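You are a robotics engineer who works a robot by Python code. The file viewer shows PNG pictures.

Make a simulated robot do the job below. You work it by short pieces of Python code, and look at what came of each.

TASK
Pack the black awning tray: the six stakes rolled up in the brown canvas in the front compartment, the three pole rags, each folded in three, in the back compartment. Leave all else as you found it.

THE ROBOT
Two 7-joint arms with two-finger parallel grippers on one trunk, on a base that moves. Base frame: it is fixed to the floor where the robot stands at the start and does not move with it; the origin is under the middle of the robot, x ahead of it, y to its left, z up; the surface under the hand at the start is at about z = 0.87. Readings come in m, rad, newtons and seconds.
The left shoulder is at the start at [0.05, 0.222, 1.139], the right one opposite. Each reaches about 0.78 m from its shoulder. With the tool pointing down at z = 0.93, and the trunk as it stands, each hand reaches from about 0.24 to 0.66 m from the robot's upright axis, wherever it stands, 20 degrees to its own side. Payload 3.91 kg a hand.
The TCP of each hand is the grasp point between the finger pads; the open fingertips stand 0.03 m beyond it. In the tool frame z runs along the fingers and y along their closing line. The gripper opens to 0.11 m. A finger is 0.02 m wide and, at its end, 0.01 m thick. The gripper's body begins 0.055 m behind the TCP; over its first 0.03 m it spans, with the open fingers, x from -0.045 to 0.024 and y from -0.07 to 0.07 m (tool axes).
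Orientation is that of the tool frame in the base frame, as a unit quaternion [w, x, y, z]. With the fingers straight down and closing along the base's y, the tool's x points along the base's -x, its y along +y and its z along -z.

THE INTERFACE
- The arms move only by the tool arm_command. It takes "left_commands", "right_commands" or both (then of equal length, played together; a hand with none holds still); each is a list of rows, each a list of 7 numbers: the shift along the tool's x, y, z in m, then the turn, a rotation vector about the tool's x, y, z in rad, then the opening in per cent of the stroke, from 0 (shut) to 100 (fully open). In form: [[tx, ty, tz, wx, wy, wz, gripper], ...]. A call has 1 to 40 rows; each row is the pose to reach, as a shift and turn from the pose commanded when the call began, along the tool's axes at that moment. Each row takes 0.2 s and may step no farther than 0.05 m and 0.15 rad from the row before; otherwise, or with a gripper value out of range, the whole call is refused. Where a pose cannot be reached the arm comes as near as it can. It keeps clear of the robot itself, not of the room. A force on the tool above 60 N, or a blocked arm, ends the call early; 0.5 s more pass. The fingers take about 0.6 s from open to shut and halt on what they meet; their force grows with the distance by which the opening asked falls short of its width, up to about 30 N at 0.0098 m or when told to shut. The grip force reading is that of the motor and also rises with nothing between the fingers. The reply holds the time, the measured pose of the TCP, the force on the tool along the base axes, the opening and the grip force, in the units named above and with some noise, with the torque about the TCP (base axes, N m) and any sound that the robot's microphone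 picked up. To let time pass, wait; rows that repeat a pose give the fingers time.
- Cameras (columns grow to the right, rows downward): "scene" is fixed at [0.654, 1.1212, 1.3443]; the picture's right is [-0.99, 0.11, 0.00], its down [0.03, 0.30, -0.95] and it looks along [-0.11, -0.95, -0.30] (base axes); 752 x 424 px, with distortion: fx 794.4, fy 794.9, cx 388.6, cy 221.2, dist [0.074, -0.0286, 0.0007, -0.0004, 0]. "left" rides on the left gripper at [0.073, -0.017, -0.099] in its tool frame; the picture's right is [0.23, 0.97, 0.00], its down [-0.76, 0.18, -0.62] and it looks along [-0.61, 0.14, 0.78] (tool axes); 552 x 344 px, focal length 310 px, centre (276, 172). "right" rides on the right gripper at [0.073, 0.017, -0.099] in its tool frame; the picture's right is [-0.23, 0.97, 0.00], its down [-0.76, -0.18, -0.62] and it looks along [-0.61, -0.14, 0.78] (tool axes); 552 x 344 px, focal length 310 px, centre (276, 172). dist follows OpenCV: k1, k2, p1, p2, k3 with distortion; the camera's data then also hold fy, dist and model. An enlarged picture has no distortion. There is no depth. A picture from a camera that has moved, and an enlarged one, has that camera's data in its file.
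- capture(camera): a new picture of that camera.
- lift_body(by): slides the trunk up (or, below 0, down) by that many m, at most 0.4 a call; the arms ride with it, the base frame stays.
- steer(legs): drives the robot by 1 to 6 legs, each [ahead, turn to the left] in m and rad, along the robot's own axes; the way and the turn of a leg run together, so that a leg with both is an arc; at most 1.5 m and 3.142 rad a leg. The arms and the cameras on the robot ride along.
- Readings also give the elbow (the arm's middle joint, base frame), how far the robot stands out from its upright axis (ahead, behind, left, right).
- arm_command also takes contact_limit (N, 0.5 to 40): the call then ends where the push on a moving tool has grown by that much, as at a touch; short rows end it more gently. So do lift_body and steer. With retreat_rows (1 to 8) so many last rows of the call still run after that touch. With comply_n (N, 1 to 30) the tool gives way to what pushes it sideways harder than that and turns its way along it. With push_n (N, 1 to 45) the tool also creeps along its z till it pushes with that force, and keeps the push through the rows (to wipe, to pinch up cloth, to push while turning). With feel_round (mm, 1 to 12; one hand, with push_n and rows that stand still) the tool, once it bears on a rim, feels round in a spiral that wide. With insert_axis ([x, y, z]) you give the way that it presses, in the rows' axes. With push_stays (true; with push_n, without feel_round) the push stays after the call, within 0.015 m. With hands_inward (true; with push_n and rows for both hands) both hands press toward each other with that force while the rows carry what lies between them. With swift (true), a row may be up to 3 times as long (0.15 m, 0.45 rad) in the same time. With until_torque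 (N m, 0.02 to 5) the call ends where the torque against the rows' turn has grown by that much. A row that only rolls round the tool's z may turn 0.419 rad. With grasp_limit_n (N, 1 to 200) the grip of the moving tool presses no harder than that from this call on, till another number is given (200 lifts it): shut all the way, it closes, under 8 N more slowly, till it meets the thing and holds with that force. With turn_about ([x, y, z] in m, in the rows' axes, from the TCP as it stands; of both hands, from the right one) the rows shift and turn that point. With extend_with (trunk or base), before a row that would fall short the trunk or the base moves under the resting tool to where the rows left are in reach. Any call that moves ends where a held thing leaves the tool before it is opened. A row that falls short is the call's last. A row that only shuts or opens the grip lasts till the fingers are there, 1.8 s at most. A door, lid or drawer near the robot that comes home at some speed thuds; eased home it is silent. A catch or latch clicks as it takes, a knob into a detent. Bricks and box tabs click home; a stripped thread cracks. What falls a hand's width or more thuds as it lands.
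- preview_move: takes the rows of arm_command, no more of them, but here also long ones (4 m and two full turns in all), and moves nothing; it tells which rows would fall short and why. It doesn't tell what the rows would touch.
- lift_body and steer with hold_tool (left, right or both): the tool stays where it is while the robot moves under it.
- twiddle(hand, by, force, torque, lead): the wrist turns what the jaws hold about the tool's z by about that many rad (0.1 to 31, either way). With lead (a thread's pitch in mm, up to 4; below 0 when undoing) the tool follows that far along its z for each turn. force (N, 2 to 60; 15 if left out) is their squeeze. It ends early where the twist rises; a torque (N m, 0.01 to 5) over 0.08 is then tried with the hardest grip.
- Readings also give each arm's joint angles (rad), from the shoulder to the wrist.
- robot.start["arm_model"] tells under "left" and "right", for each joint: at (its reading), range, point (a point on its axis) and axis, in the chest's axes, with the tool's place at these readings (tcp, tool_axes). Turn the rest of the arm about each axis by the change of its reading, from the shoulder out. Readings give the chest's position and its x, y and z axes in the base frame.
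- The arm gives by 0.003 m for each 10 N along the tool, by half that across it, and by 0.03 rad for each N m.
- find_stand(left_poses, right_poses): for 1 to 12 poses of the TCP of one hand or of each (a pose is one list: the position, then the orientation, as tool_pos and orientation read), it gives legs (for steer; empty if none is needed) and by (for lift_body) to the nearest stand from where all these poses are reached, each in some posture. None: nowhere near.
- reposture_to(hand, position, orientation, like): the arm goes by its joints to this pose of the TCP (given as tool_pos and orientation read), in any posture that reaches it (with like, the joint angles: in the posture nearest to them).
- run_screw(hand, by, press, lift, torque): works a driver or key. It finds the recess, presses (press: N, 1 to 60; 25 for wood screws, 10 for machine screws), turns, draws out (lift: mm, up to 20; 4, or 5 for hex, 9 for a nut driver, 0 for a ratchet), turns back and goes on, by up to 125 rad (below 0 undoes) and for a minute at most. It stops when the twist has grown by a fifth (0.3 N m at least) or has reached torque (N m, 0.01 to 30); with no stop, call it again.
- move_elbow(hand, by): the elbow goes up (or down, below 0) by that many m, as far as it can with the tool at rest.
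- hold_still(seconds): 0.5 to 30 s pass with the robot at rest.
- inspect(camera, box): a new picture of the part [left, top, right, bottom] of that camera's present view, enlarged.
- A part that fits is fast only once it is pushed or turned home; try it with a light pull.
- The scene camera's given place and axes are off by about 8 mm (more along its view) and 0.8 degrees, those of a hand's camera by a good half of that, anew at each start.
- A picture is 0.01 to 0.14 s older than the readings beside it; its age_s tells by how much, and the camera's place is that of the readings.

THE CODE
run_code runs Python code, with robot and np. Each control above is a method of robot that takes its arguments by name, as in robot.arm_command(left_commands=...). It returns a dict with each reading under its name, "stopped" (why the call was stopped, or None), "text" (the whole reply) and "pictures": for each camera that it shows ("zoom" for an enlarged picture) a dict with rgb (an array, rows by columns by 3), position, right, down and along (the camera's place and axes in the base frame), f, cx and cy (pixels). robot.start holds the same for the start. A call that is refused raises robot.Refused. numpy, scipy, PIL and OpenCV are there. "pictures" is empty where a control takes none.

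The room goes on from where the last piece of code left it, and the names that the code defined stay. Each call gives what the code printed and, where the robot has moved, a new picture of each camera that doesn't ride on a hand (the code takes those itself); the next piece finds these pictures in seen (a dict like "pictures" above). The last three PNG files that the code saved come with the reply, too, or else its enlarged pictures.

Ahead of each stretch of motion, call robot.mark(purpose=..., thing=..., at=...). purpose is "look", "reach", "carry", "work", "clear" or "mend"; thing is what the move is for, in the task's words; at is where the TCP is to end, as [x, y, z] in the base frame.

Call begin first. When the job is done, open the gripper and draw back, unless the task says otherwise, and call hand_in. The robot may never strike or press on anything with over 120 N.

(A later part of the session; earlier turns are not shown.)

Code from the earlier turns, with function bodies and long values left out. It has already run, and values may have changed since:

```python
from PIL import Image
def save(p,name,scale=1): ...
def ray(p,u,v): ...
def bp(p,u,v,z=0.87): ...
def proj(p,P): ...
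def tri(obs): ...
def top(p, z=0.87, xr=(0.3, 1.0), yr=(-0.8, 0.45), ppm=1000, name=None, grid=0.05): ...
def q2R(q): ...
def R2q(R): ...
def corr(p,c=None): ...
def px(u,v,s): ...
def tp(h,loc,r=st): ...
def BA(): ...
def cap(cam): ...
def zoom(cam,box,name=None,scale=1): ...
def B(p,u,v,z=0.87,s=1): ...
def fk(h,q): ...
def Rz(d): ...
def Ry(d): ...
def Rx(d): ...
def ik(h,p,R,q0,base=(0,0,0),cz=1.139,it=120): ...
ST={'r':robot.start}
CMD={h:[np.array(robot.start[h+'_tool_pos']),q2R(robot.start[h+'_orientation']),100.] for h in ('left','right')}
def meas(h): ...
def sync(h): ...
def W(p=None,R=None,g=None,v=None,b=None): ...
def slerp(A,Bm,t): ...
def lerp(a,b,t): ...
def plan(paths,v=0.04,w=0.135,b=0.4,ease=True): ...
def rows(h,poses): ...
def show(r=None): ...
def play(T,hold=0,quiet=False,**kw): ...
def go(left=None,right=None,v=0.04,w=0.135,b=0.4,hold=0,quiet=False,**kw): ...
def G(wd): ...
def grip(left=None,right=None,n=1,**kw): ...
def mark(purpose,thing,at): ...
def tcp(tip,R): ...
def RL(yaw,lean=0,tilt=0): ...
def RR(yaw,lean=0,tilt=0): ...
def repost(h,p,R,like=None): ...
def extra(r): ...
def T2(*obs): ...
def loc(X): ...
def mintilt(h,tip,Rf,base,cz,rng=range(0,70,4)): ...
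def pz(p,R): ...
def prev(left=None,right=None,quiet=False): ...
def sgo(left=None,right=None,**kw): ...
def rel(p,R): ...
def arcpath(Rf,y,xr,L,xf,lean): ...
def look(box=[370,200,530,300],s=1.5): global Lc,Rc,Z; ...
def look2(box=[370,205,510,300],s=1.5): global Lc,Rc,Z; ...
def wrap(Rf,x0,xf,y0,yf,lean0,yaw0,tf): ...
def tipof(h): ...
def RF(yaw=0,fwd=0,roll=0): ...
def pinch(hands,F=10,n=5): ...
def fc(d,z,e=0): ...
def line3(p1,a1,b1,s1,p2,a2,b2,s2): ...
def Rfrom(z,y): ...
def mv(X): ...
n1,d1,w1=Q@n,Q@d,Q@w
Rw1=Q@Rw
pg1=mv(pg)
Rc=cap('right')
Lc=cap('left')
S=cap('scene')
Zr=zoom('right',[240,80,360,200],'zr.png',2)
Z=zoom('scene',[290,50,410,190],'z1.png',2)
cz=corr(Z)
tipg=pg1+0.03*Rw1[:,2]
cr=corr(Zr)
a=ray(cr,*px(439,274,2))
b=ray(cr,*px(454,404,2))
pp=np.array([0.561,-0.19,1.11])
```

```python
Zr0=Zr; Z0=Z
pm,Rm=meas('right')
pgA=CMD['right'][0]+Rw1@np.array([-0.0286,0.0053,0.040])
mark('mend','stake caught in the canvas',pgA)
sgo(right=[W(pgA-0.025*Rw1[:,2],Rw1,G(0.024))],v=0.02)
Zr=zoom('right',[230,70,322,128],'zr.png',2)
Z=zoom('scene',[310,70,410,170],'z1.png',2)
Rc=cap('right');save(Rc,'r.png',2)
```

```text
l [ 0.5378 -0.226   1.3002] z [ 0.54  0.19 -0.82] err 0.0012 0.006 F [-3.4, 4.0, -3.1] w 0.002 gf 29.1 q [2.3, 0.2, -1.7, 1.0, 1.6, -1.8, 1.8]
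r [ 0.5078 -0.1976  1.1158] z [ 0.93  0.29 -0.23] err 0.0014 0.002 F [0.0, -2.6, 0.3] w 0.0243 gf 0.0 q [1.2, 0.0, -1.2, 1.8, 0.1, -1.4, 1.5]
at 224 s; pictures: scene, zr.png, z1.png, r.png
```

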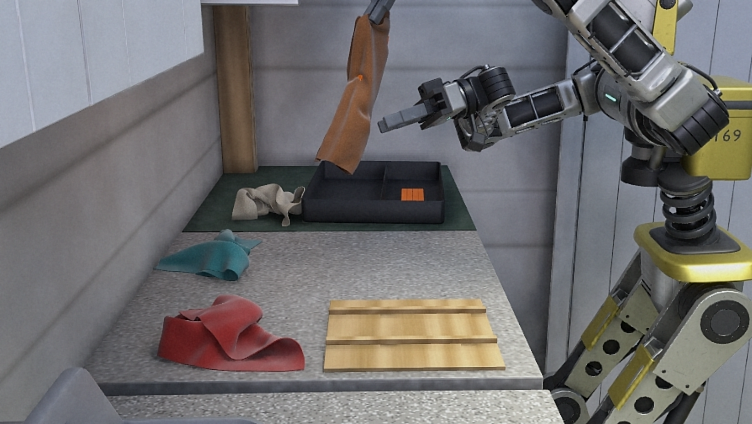

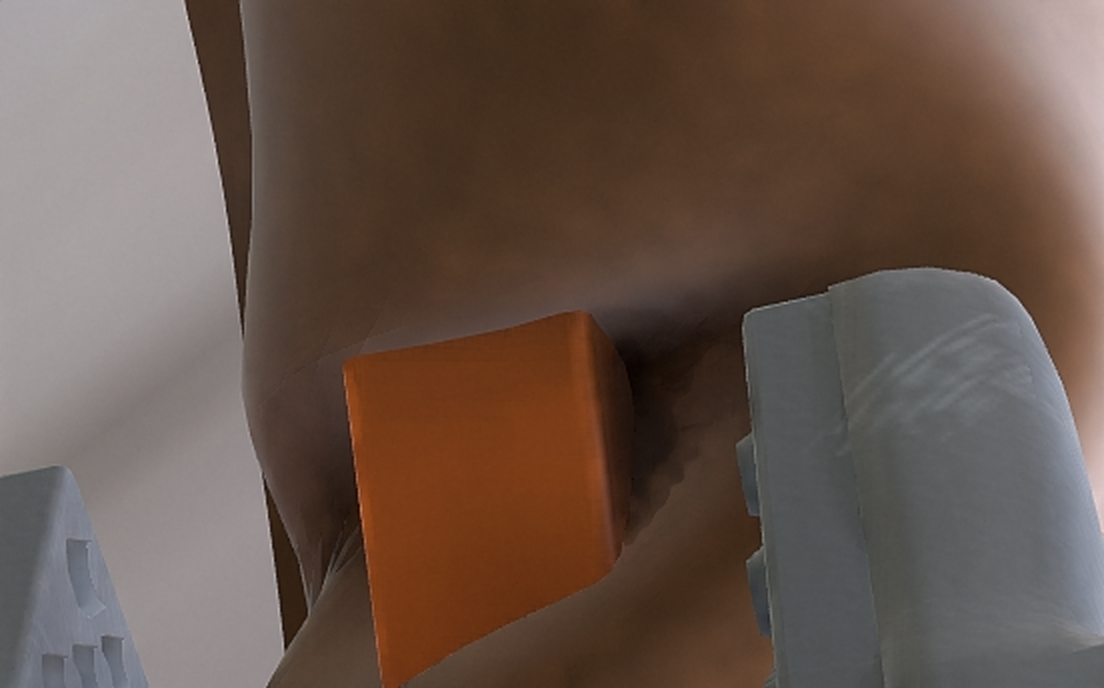

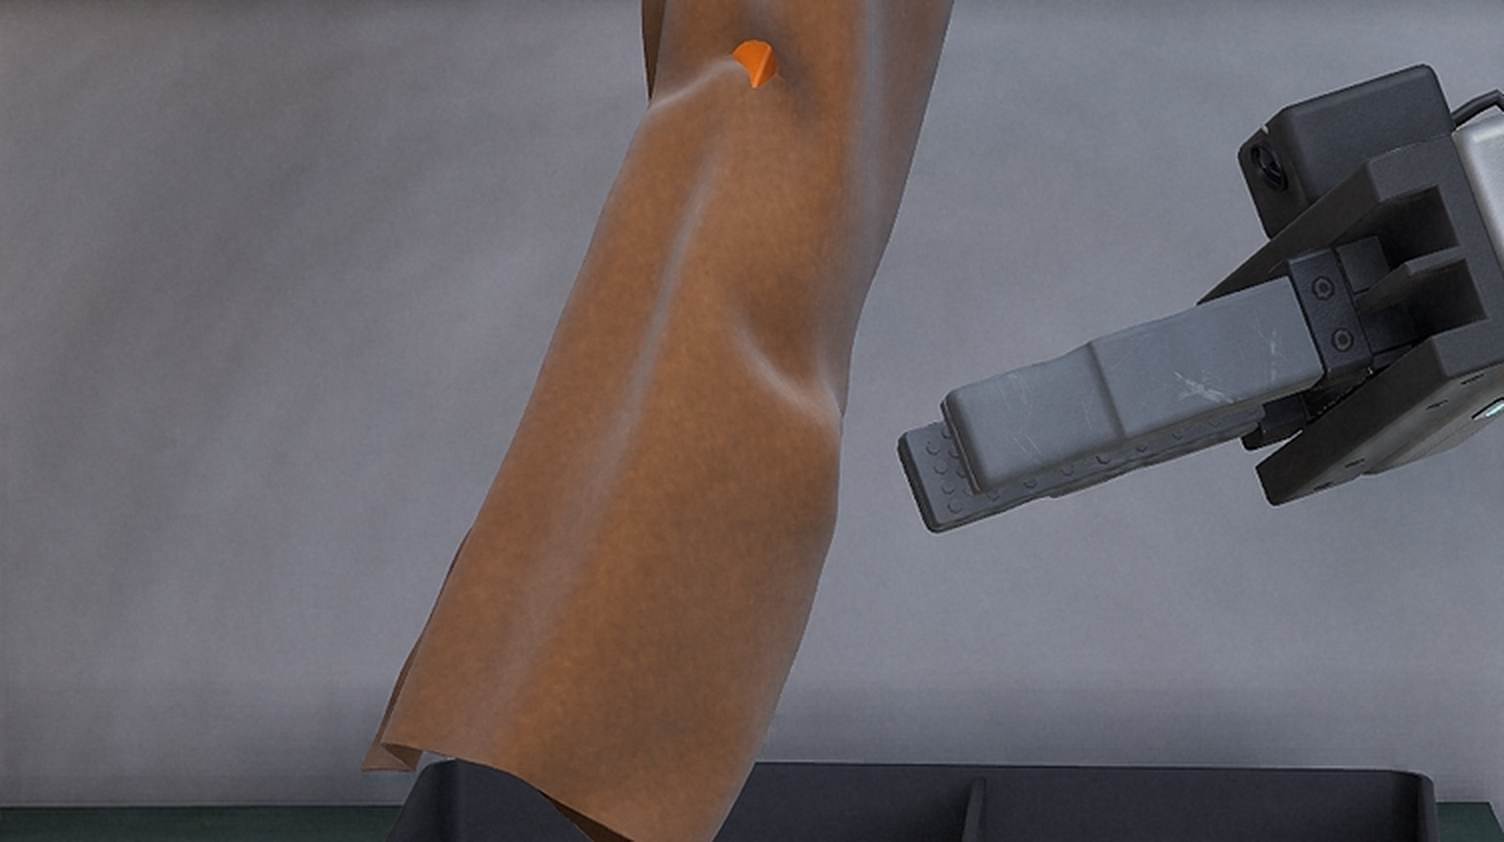

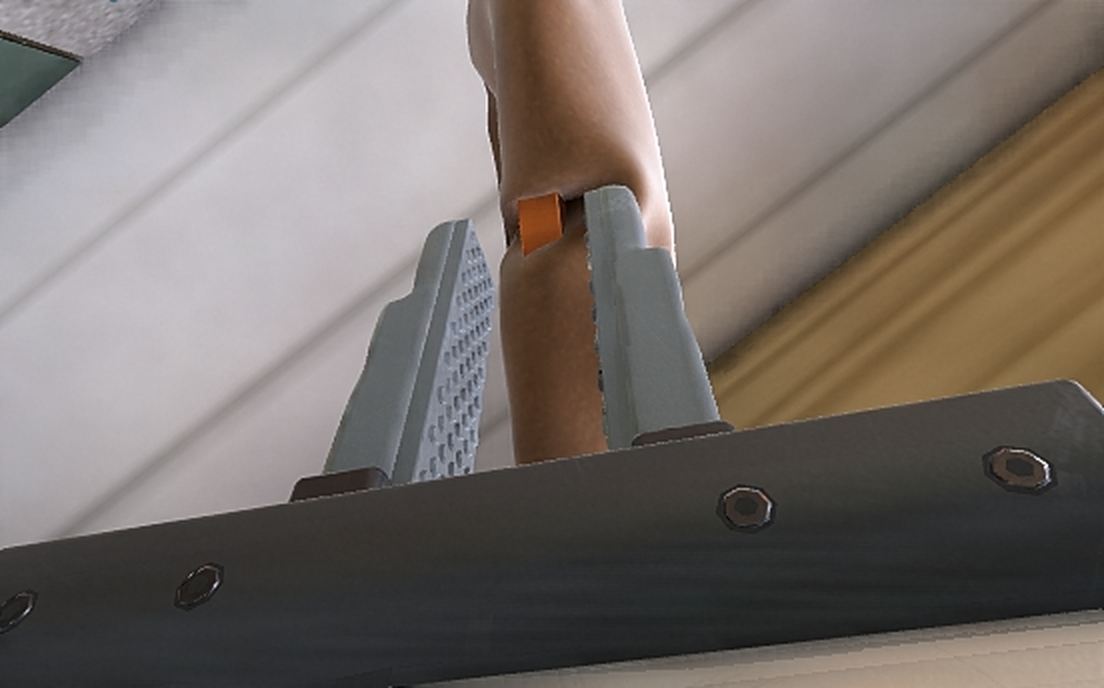

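```python
pm,Rm=meas('right')
A1=T2((Zr,343,363,2),(Zr0,437,273,2));A2=T2((Zr,386,694,2),(Zr0,454,405,2))
print(A1,A2)
for A in (A1,A2): print(np.round(Rm.T@(A[0]-pm),4), proj(corr(Z),A[0])*2)
cr=corr(Zr);print(Zr['f'])
for t in (0.16,0.165,0.17,0.175,0.18):
    a=cr['position']+t*ray(cr,*px(355,460,2)); b=cr['position']+t*ray(cr,*px(606,430,2))
    print(t,'width',round(np.linalg.norm(a-b),4),np.round(Rm.T@(a-pm),4),np.round(Rm.T@(b-pm),4),np.round(proj(corr(Z),a)*2),np.round(proj(corr(Z),b)*2))
# finger tip corners in the scene
for y in (-0.012,0.012,0.022):
  for x in (-0.01,0.01): print(x,y,np.round(proj(corr(Z),pm+Rm@np.array([x,y,0.03]))*2),np.round(proj(cr,pm+Rm@np.array([x,y,0.03]))*2))
```

```text
(array([ 0.5737, -0.1869,  1.1018]), array([0.0002, 0.0002])) (array([ 0.5738, -0.1944,  1.1155]), array([0.0004, 0.0004]))
[-0.0054 -0.008   0.0675] [740.41447266 479.6537268 ]
[-0.0201 -0.0095  0.0622] [736.9965559  403.79914628]
1837.0
0.16 width 0.0108 [-0.0019 -0.0058  0.0497] [-0.0034  0.0048  0.0505] [831. 467.] [839. 449.]
0.165 width 0.0111 [-0.0041 -0.0066  0.0541] [-0.0056  0.0044  0.0549] [806. 464.] [814. 446.]
0.17 width 0.0114 [-0.0062 -0.0074  0.0586] [-0.0078  0.0039  0.0594] [781. 462.] [789. 443.]
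0.175 width 0.0118 [-0.0084 -0.0082  0.063 ] [-0.01    0.0035  0.0639] [756. 459.] [763. 439.]
0.18 width 0.0121 [-0.0105 -0.009   0.0675] [-0.0121  0.003   0.0683] [730. 457.] [738. 436.]
-0.01 -0.012 [899. 406.] [237. 898.]
0.01 -0.012 [934. 501.] [ 84. 455.]
-0.01 0.012 [931. 378.] [828. 781.]
0.01 0.012 [967. 474.] [725. 315.]
-0.01 0.022 [945. 366.] [1082.  730.]
0.01 0.022 [981. 462.] [1002.  255.]
at 224 s; pictures: none, as the robot has not moved
```

```python
pgB=CMD['right'][0]+Rw1@np.array([-0.0055,-0.0025,0.0386])
Zr1=Zr;Z1=Z
mark('mend','stake caught in the canvas',pgB)
sgo(right=[W(pgB+0.008*n1,Rw1,G(0.020))],v=0.012)
Zr=zoom('right',[215,90,315,153],'zr.png',2)
Z=zoom('scene',[310,70,410,170],'z1.png',2)
Rc=cap('right');save(Rc,'r.png',2)
```

```text
l [ 0.5378 -0.2261  1.3003] z [ 0.54  0.19 -0.82] err 0.0013 0.006 F [-3.4, 4.0, -3.0] w 0.002 gf 29.5 q [2.3, 0.2, -1.7, 1.1, 1.6, -1.8, 1.8]
r [ 0.5387 -0.1907  1.1072] z [ 0.93  0.29 -0.23] err 0.0016 0.002 F [-2.1, -1.8, 3.1] w 0.0213 gf 0.0 q [1.2, 0.0, -1.2, 1.7, 0.1, -1.3, 1.5]
at 226 s; pictures: scene, zr.png, z1.png, r.png
```

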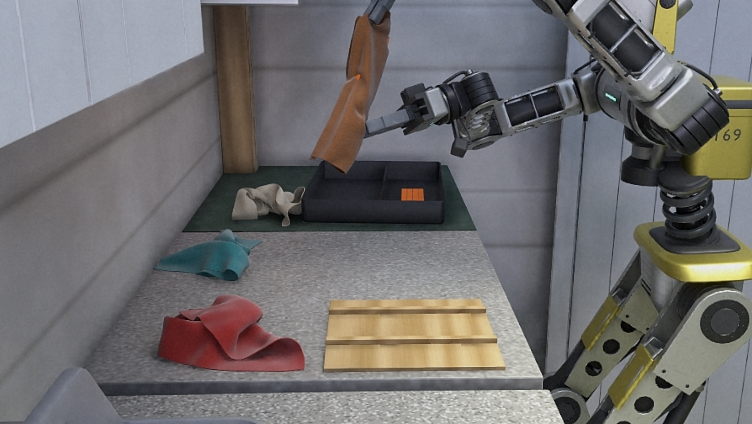

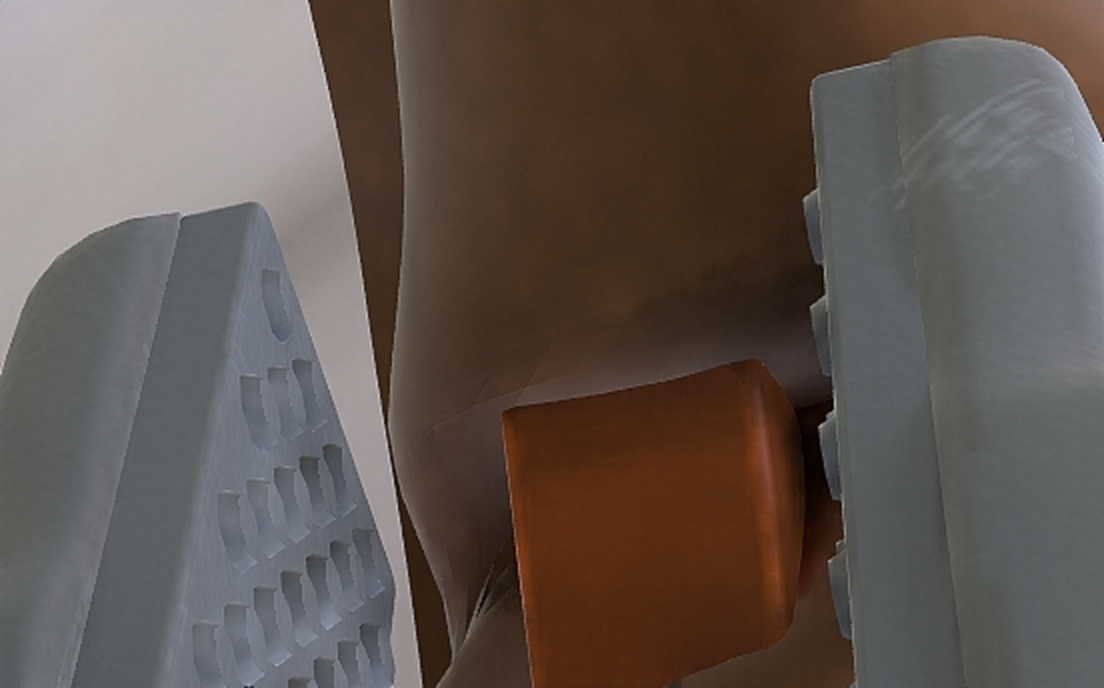

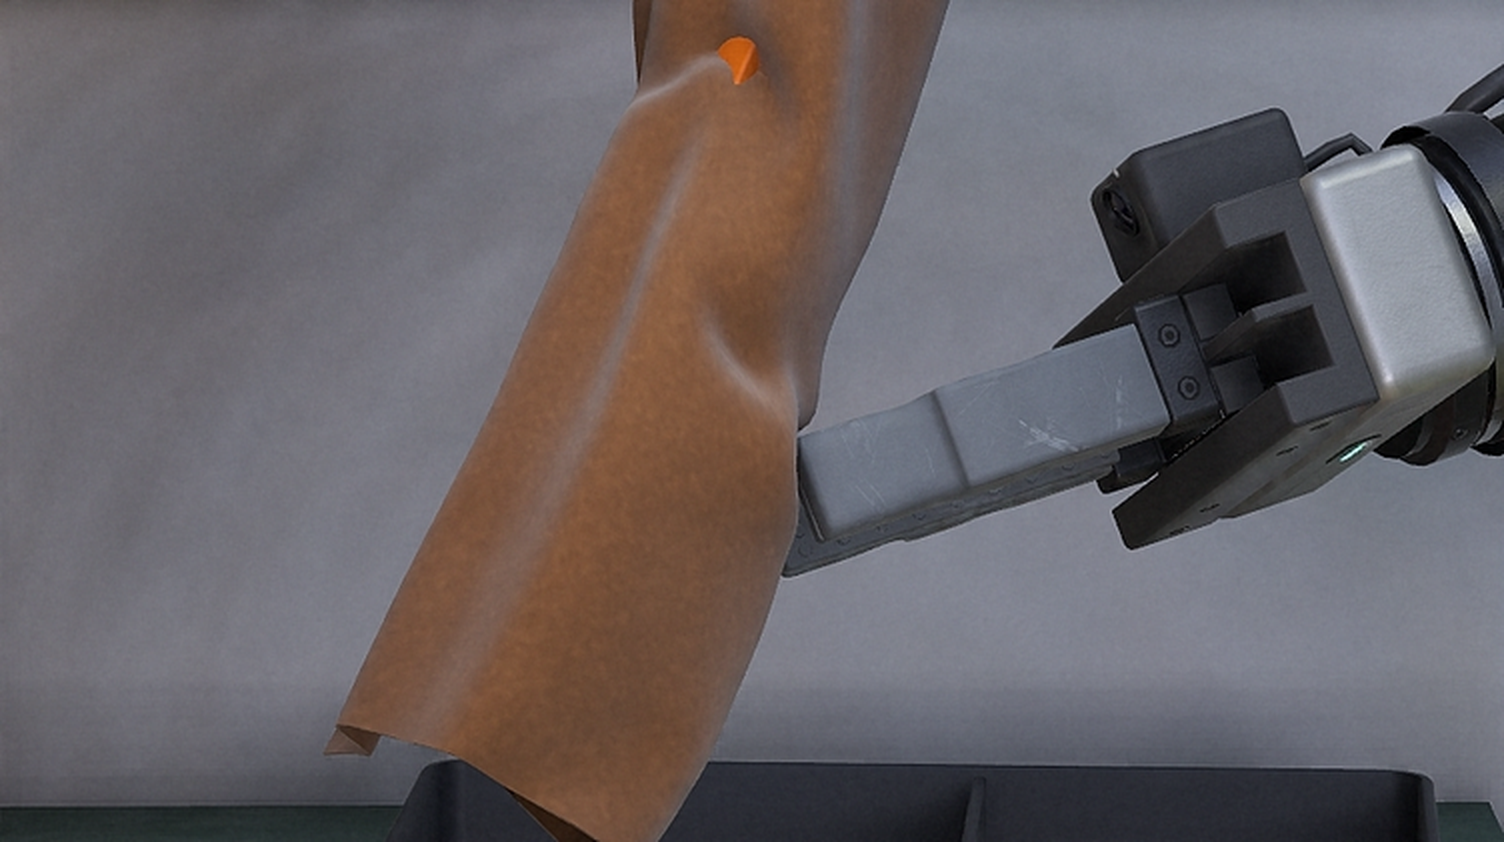

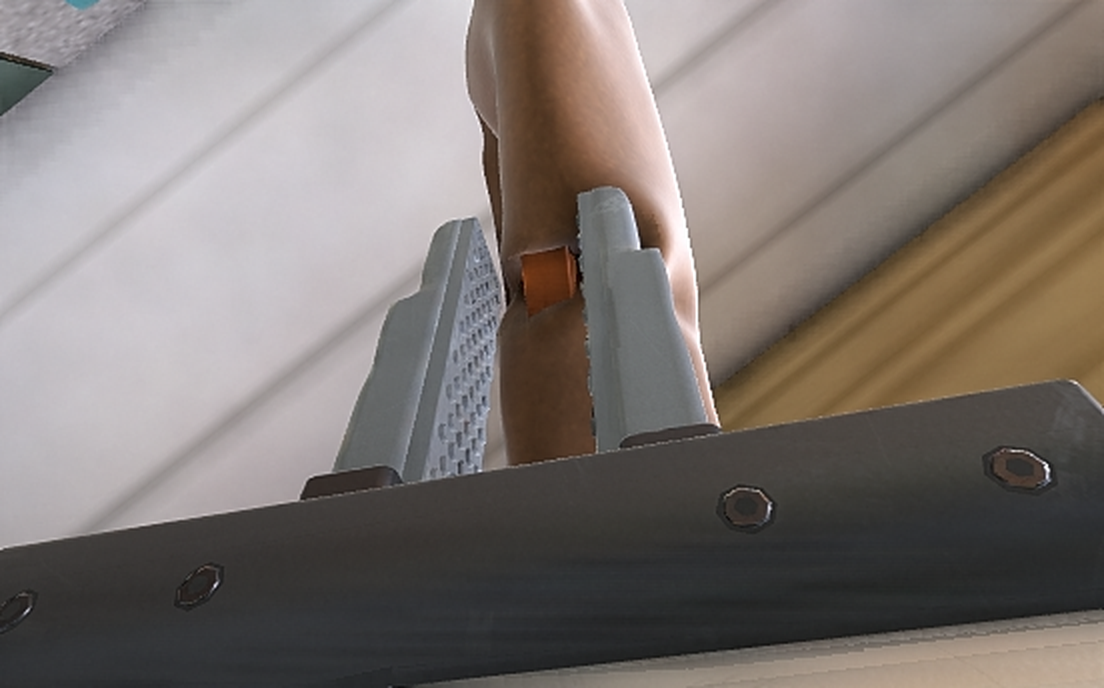

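```python
pm,Rm=meas('right');cr=corr(Zr);print(Zr['f'])
for t in (0.15,0.155,0.16,0.165,0.17):
    a=cr['position']+t*ray(cr,*px(514,520,2)); b=cr['position']+t*ray(cr,*px(778,490,2))
    print(t,'width',round(np.linalg.norm(a-b),4),np.round(Rm.T@(a-pm),4),np.round(Rm.T@(b-pm),4),np.round(proj(corr(Z),a)*2))
for y in (-0.0106,0.0106):
  for x in (-0.01,0.01): print(x,y,np.round(proj(corr(Z),pm+Rm@np.array([x,y,0.03]))*2),np.round(proj(cr,pm+Rm@np.array([x,y,0.03]))*2))
Lz=zoom('left',[150,0,450,170],'zl.png',2)
Z2=zoom('scene',[320,0,420,100],'z2.png',2)
```

```text
1691.2
0.15 width 0.0117 [-0.0095 -0.0059  0.0335] [-0.0111  0.0057  0.0342] [738. 458.]
0.155 width 0.0121 [-0.012  -0.0067  0.0377] [-0.0137  0.0052  0.0385] [713. 454.]
0.16 width 0.0125 [-0.0146 -0.0075  0.0419] [-0.0163  0.0048  0.0427] [688. 449.]
0.165 width 0.0129 [-0.0171 -0.0084  0.0461] [-0.0189  0.0043  0.047 ] [663. 444.]
0.17 width 0.0133 [-0.0196 -0.0092  0.0504] [-0.0215  0.0039  0.0513] [638. 439.]
-0.01 -0.0106 [748. 456.] [408. 593.]
0.01 -0.0106 [783. 551.] [270. 184.]
-0.01 0.0106 [774. 432.] [887. 498.]
0.01 0.0106 [810. 528.] [790.  71.]
at 226 s; pictures: zl.png, z2.png
```

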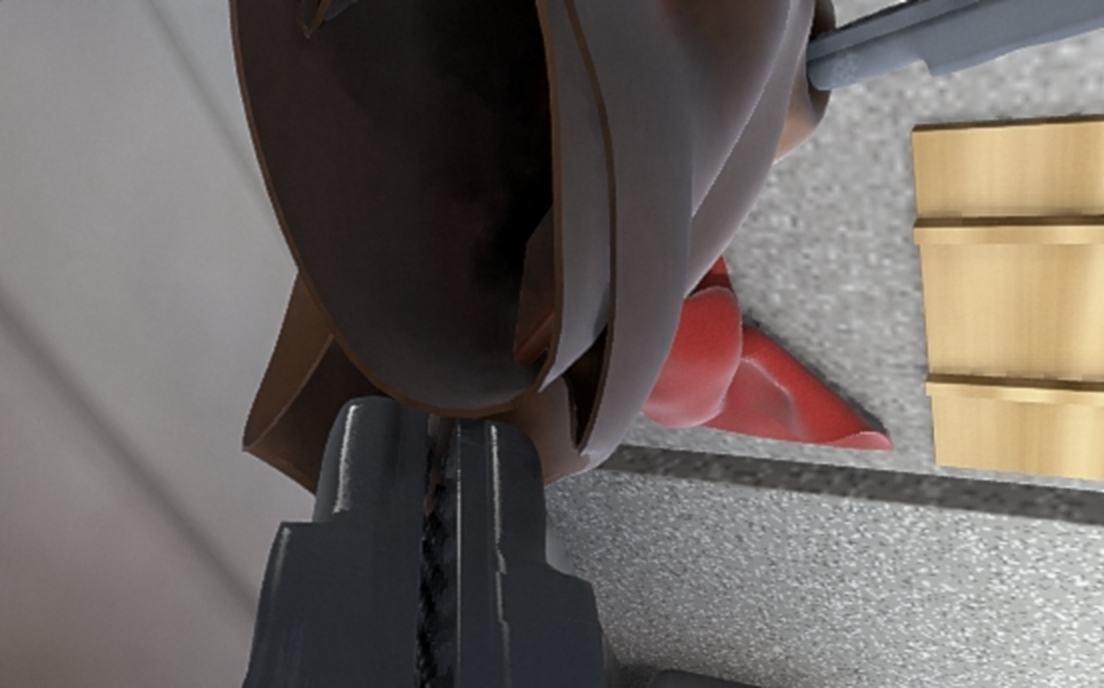

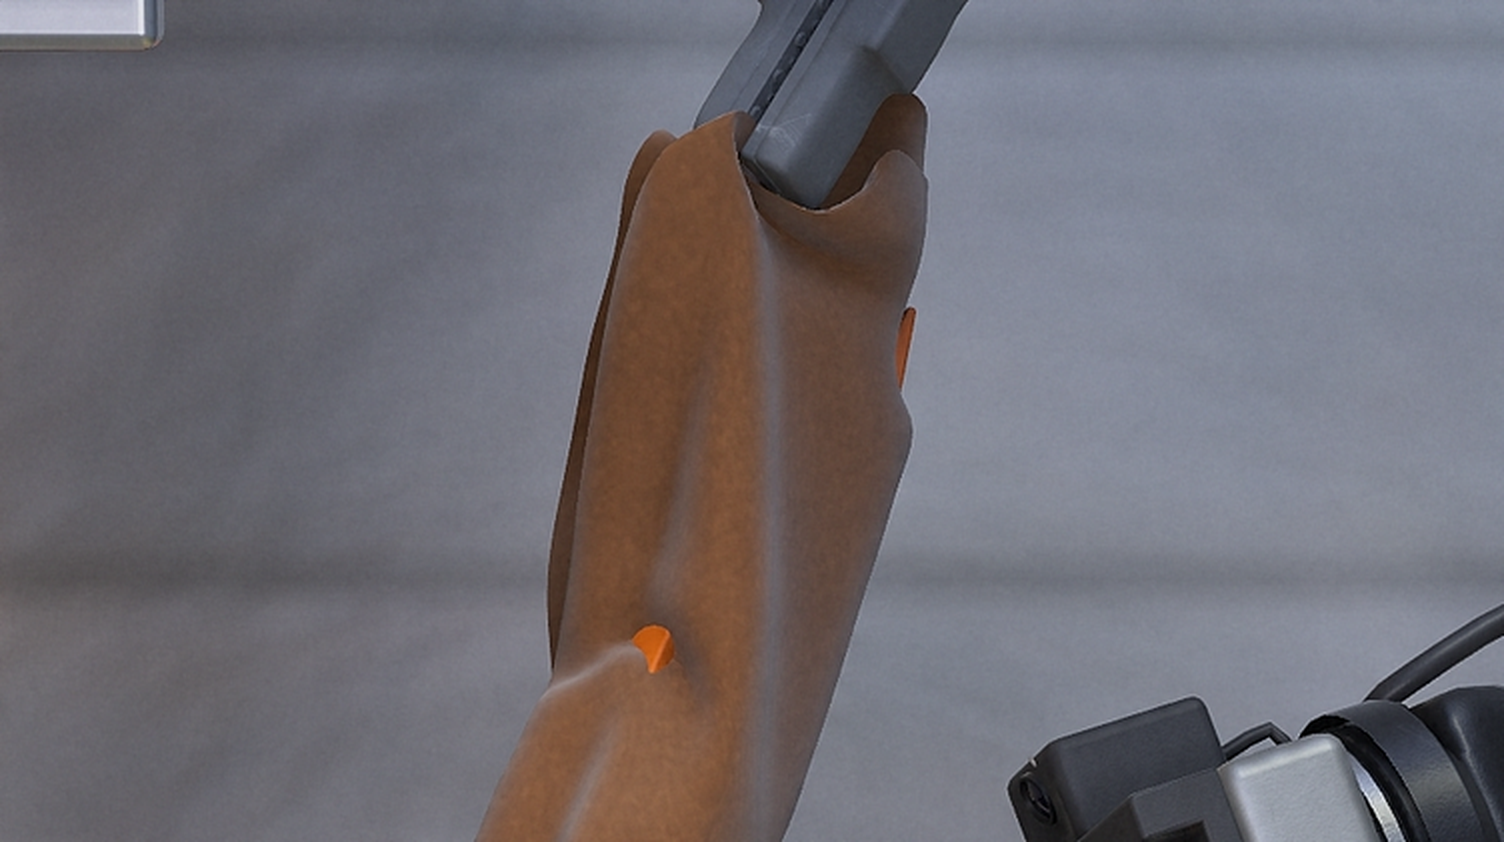

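```python
sw=np.array([0.94,0.27,0.19]);sw/=np.linalg.norm(sw)
pA=CMD['right'][0]-0.003*Rw1[:,1]-0.001*Rw1[:,0]
pB=pA+0.028*sw-0.007*n1
mark('mend','stake caught in the canvas',pB)
sgo(right=[W(pA,Rw1),W(pB,Rw1)],v=0.008)
Zr=zoom('right',[215,100,315,163],'zr.png',2)
Z=zoom('scene',[300,70,400,170],'z1.png',2)
Rc=cap('right');save(Rc,'r.png',2)
```

```text
l [ 0.5378 -0.2261  1.3003] z [ 0.54  0.19 -0.82] err 0.0013 0.006 F [-3.5, 3.6, -2.8] w 0.002 gf 30.2 q [2.3, 0.2, -1.7, 1.1, 1.6, -1.8, 1.8]
r [ 0.5721 -0.1861  1.1152] z [ 0.93  0.29 -0.23] err 0.0014 0.002 F [-0.2, -1.8, 1.7] w 0.0182 gf 0.0 q [1.3, -0.0, -1.2, 1.5, 0.1, -1.2, 1.4]
at 228 s; pictures: scene, zr.png, z1.png, r.png
```

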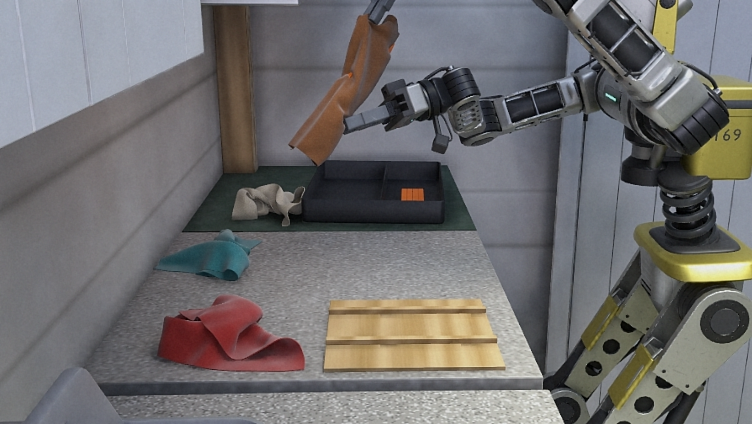

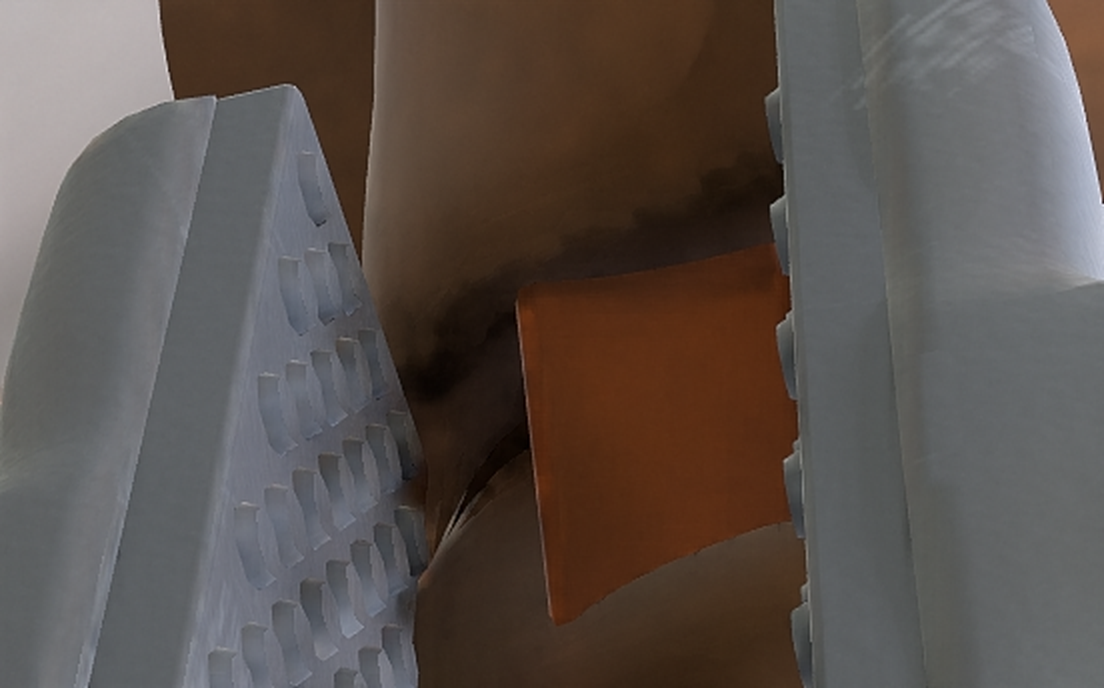

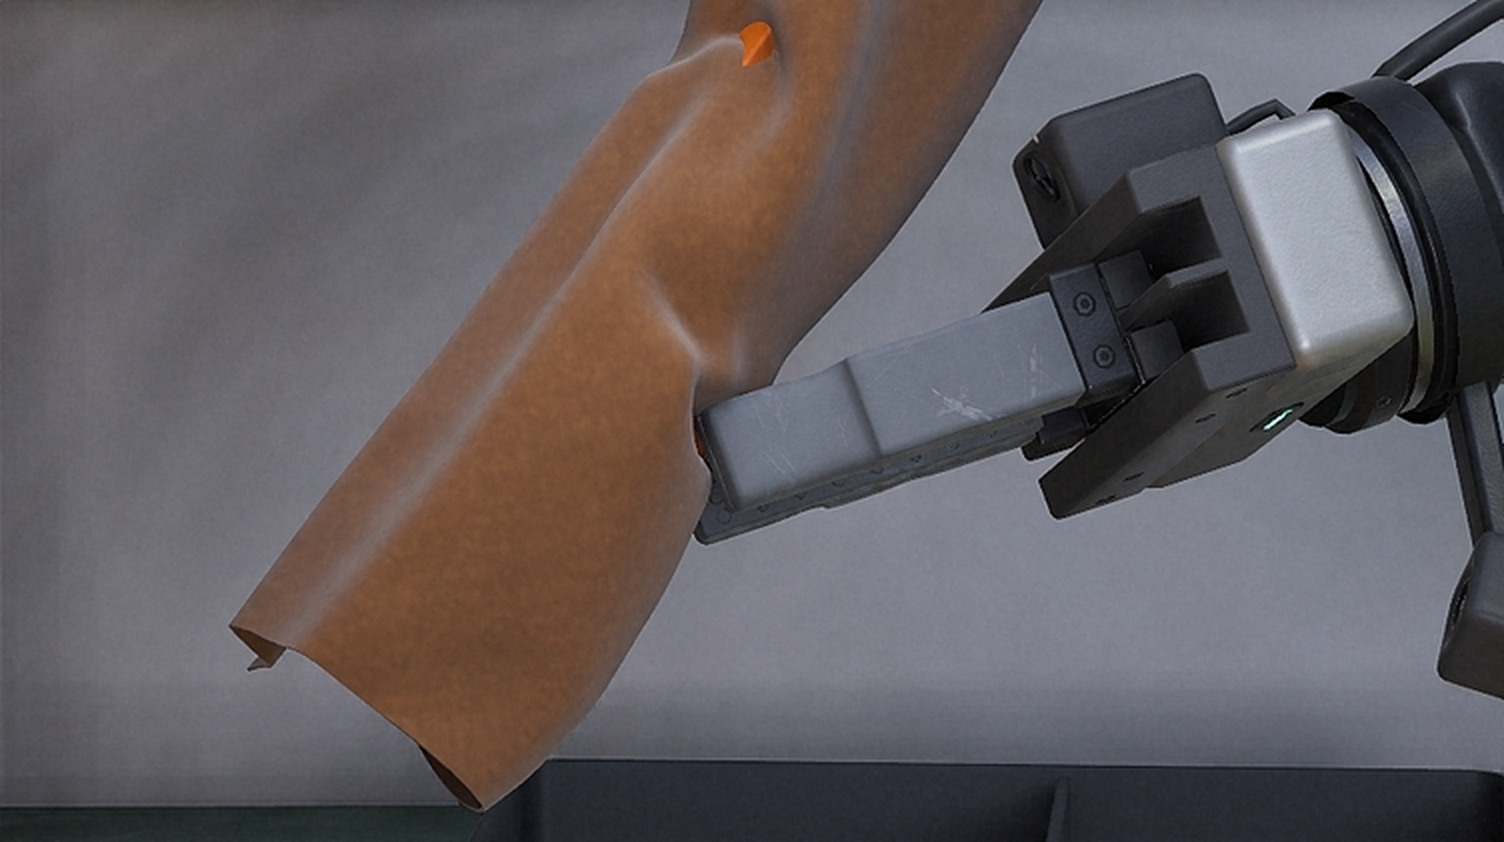

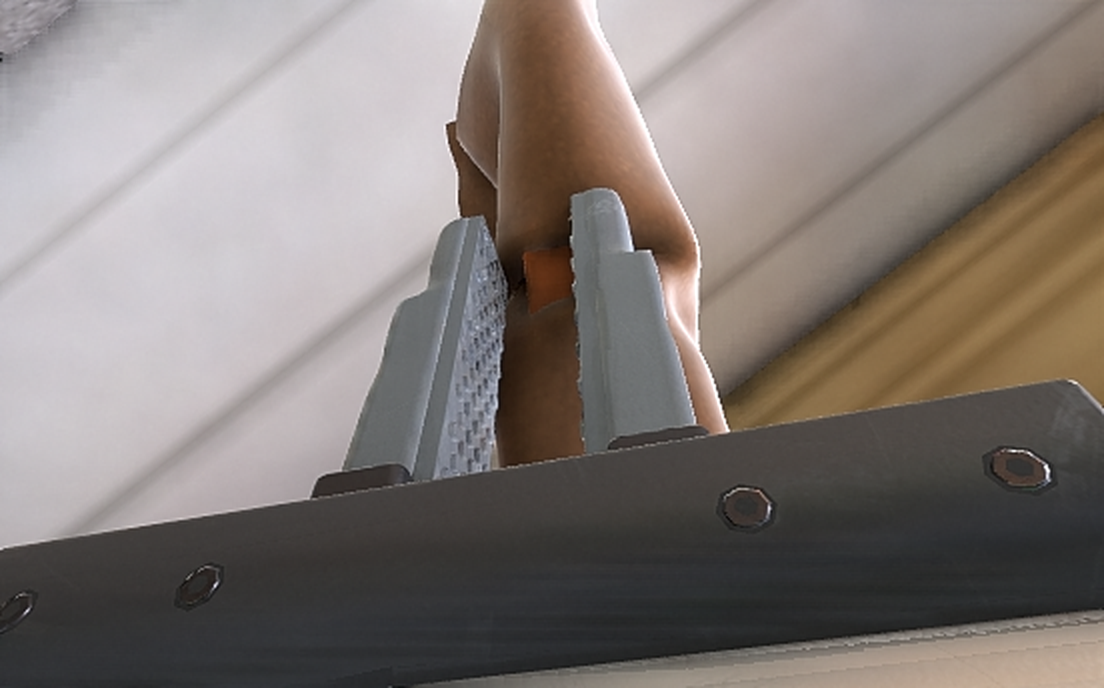

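```python
Zs=zoom('scene',[325,105,365,140],'z1.png',2)
im=Image.open('z1.png').crop((550,250,950,600)).resize((1200,1050),Image.LANCZOS);im.save('z1.png')
Zr2=zoom('right',[225,100,317,158])
a=Zr2['rgb'].astype(float);a=255*(a/255)**0.6
Image.fromarray(a.astype(np.uint8)).resize((1104,688),Image.LANCZOS).save('zr.png')
pm,Rm=meas('right');cr=corr(Zr)
for t in (0.135,0.14,0.145,0.15,0.155):
    a=cr['position']+t*ray(cr,*px(533,440,2)); b=cr['position']+t*ray(cr,*px(800,410,2))
    print(t,'width',round(np.linalg.norm(a-b),4),np.round(Rm.T@(a-pm),4),np.round(Rm.T@(b-pm),4))
```

```text
0.135 width 0.0107 [-0.0027 -0.0029  0.0207] [-0.0042  0.0076  0.0214]
0.14 width 0.011 [-0.0053 -0.0037  0.0249] [-0.0068  0.0072  0.0256]
0.145 width 0.0114 [-0.0079 -0.0045  0.0291] [-0.0095  0.0068  0.0299]
0.15 width 0.0118 [-0.0105 -0.0054  0.0333] [-0.0121  0.0063  0.0341]
0.155 width 0.0122 [-0.0131 -0.0062  0.0375] [-0.0147  0.0059  0.0383]
at 228 s; pictures: z1.png, zr.png
```

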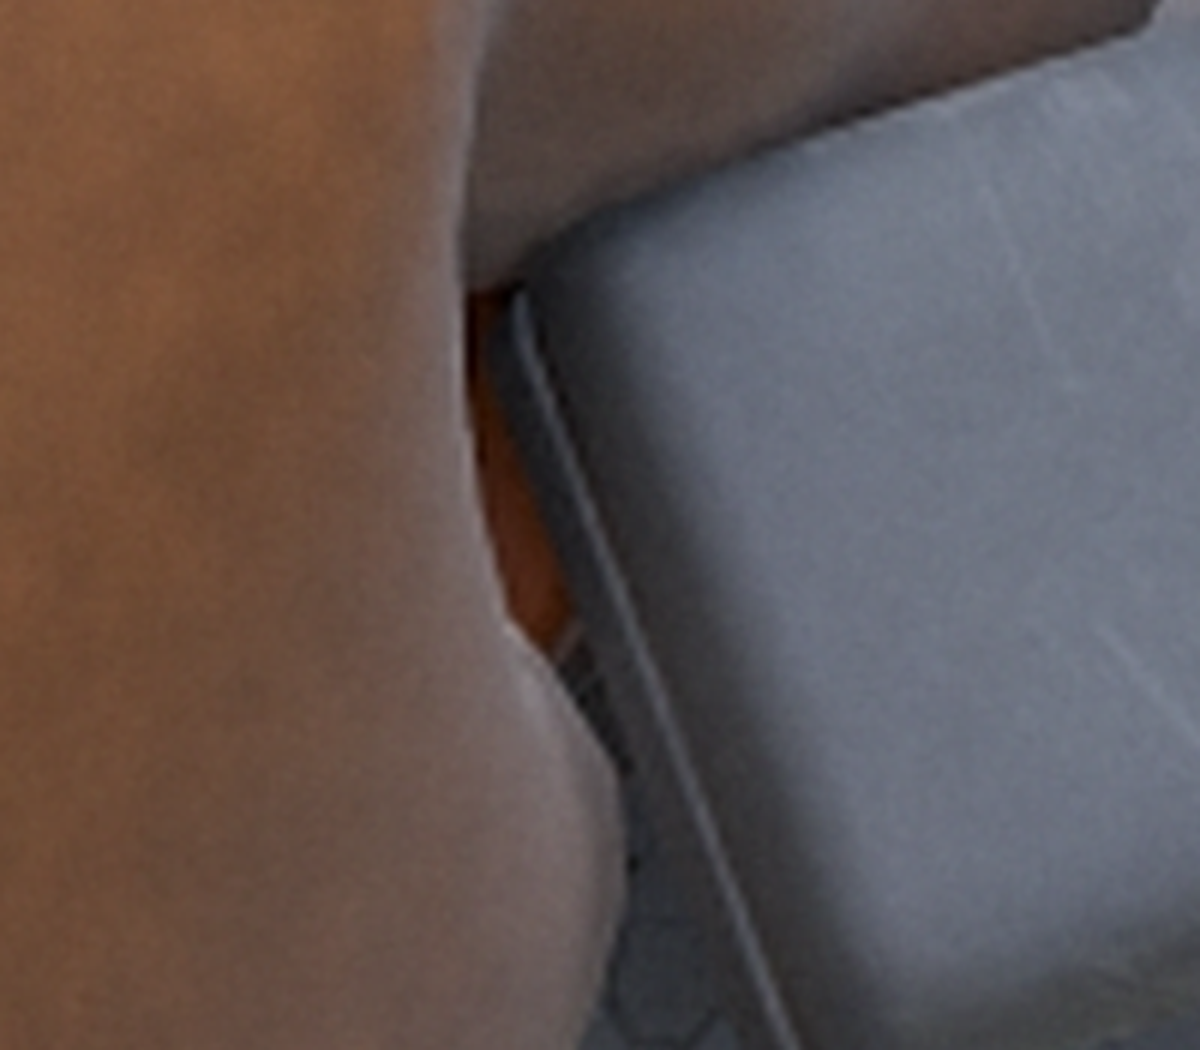

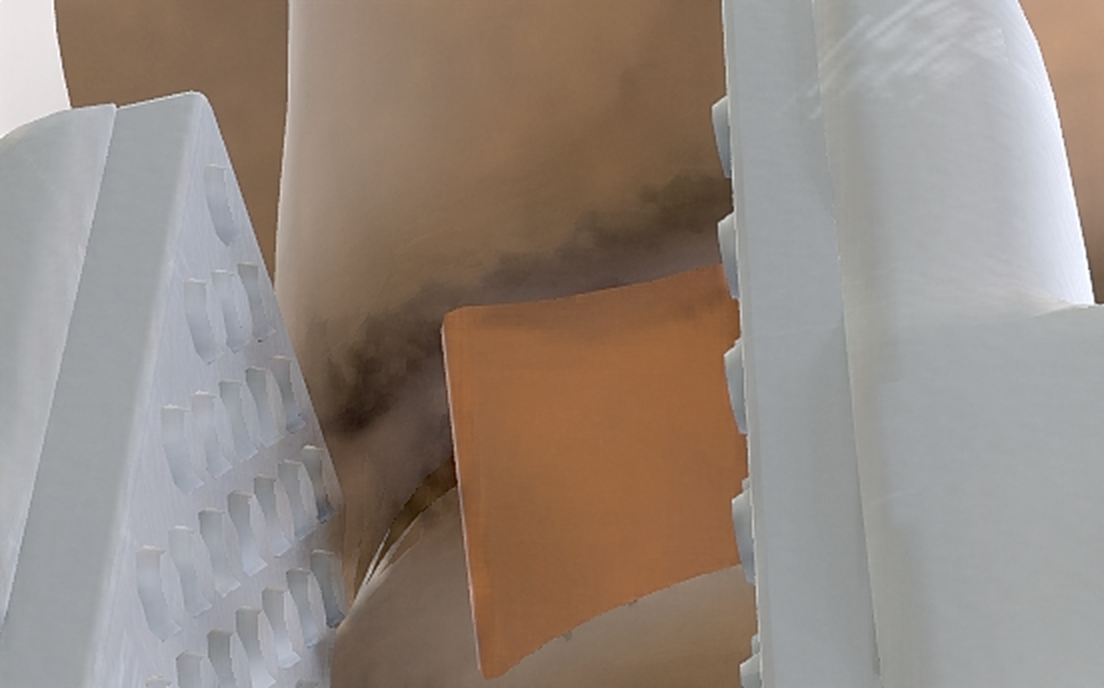

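```python
sw2=np.array([0.92,0.27,0.28]);sw2/=np.linalg.norm(sw2)
pC=CMD['right'][0]+0.012*sw2+0.001*Rw1[:,1]
mark('mend','stake caught in the canvas',pC)
sgo(right=[W(pC,Rw1)],v=0.012,quiet=True)
grip(right=0)
Zr=zoom('right',[215,100,315,163],'zr.png',2)
Z=zoom('scene',[290,70,390,170],'z1.png',2)
```

```text
l [ 0.5379 -0.2261  1.3003] z [ 0.54  0.19 -0.82] err 0.0012 0.008 F [-3.5, 3.6, -2.8] w 0.002 gf 29.5 q [2.3, 0.2, -1.7, 1.1, 1.6, -1.8, 1.8]
r [ 0.5832 -0.1818  1.1188] z [ 0.93  0.29 -0.23] err 0.0015 0.002 F [-0.2, -1.9, 1.1] w 0.0107 gf 27.1 q [1.3, -0.0, -1.1, 1.5, 0.1, -1.1, 1.4]
at 230 s; pictures: scene, zr.png, z1.png
```

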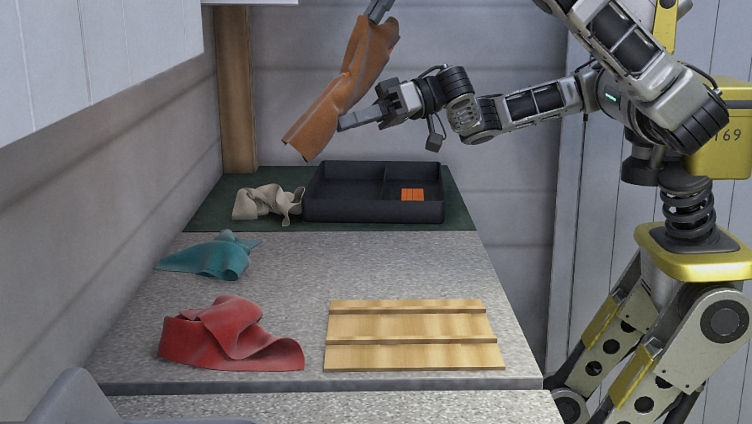

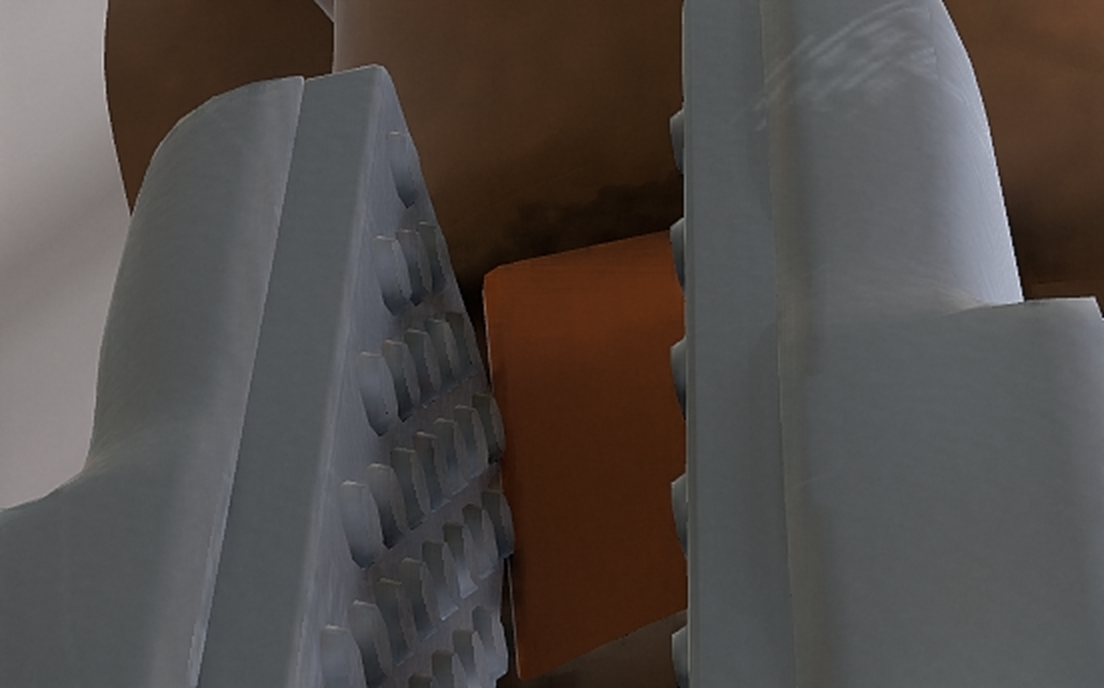

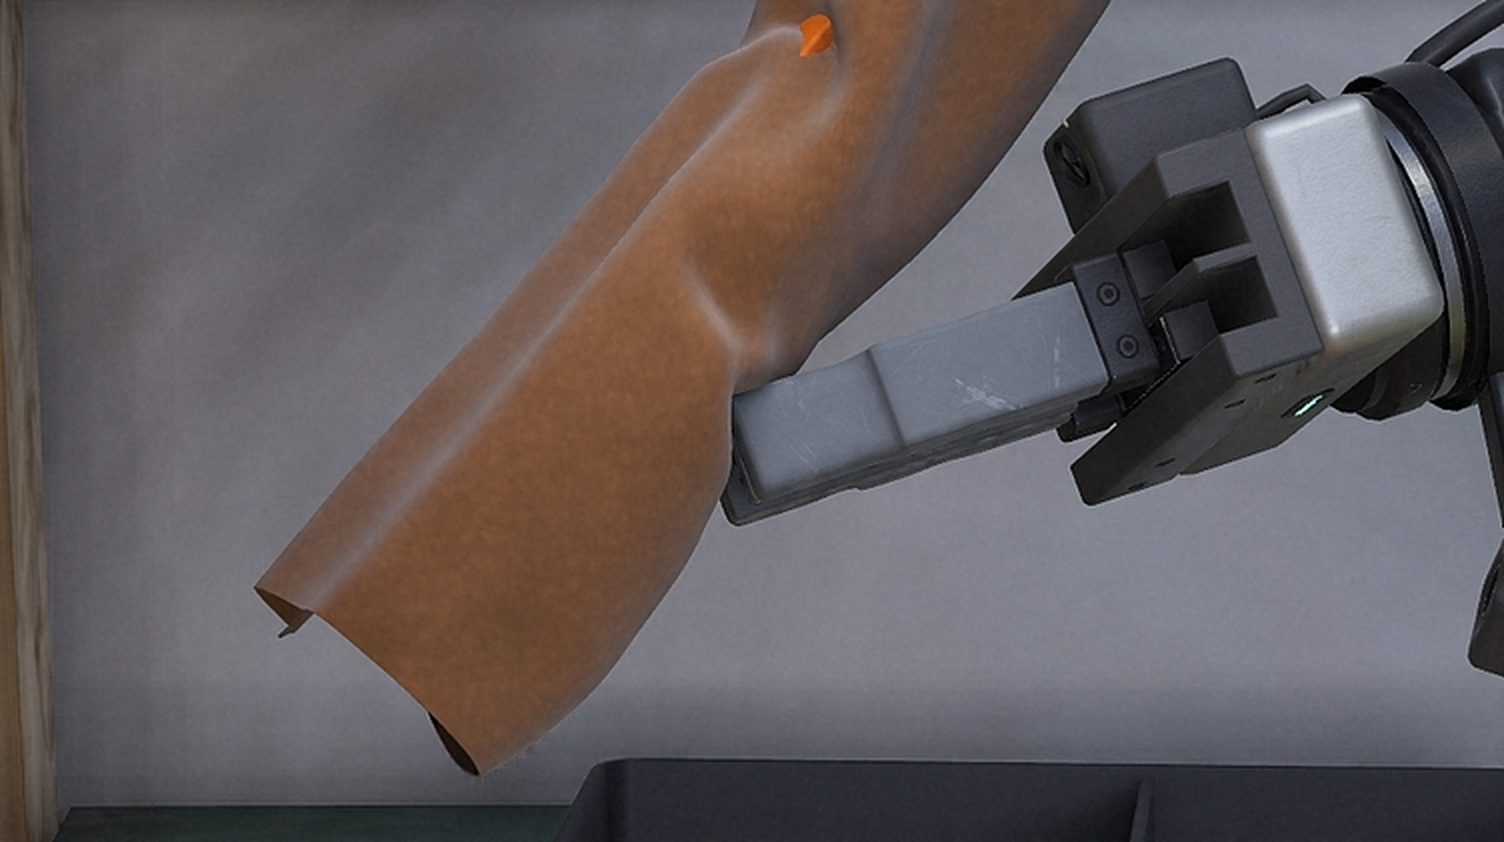

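```python
Z2=zoom('scene',[310,0,440,140],'z2.png',2)
Lc=cap('left');save(Lc,'l.png',2)
pm,Rm=meas('right');wp=pm+Rm@np.array([-0.009,0,0.028])
for a in (25,30,35,40,45):
    d=Rm@np.array([np.sin(np.radians(a)),0,np.cos(np.radians(a))])
    print(a,np.round(d,3),np.round(wp-0.172*d,3),np.round(proj(corr(Z2),wp-0.172*d)*2),np.round(proj(corr(Lc),wp-0.172*d)*2))
```

```text
25 [ 0.704  0.398 -0.588] [ 0.491 -0.245  1.221] [932. 297.] [899. -59.]
30 [ 0.642  0.411 -0.647] [ 0.502 -0.247  1.232] [893. 259.] [816. -25.]
35 [ 0.574  0.421 -0.702] [ 0.513 -0.249  1.241] [851. 224.] [732.   9.]
40 [ 0.503  0.428 -0.751] [ 0.526 -0.25   1.25 ] [807. 193.] [649.  43.]
45 [ 0.427  0.431 -0.795] [ 0.539 -0.251  1.257] [760. 165.] [571.  75.]
at 230 s; pictures: z2.png, l.png
```

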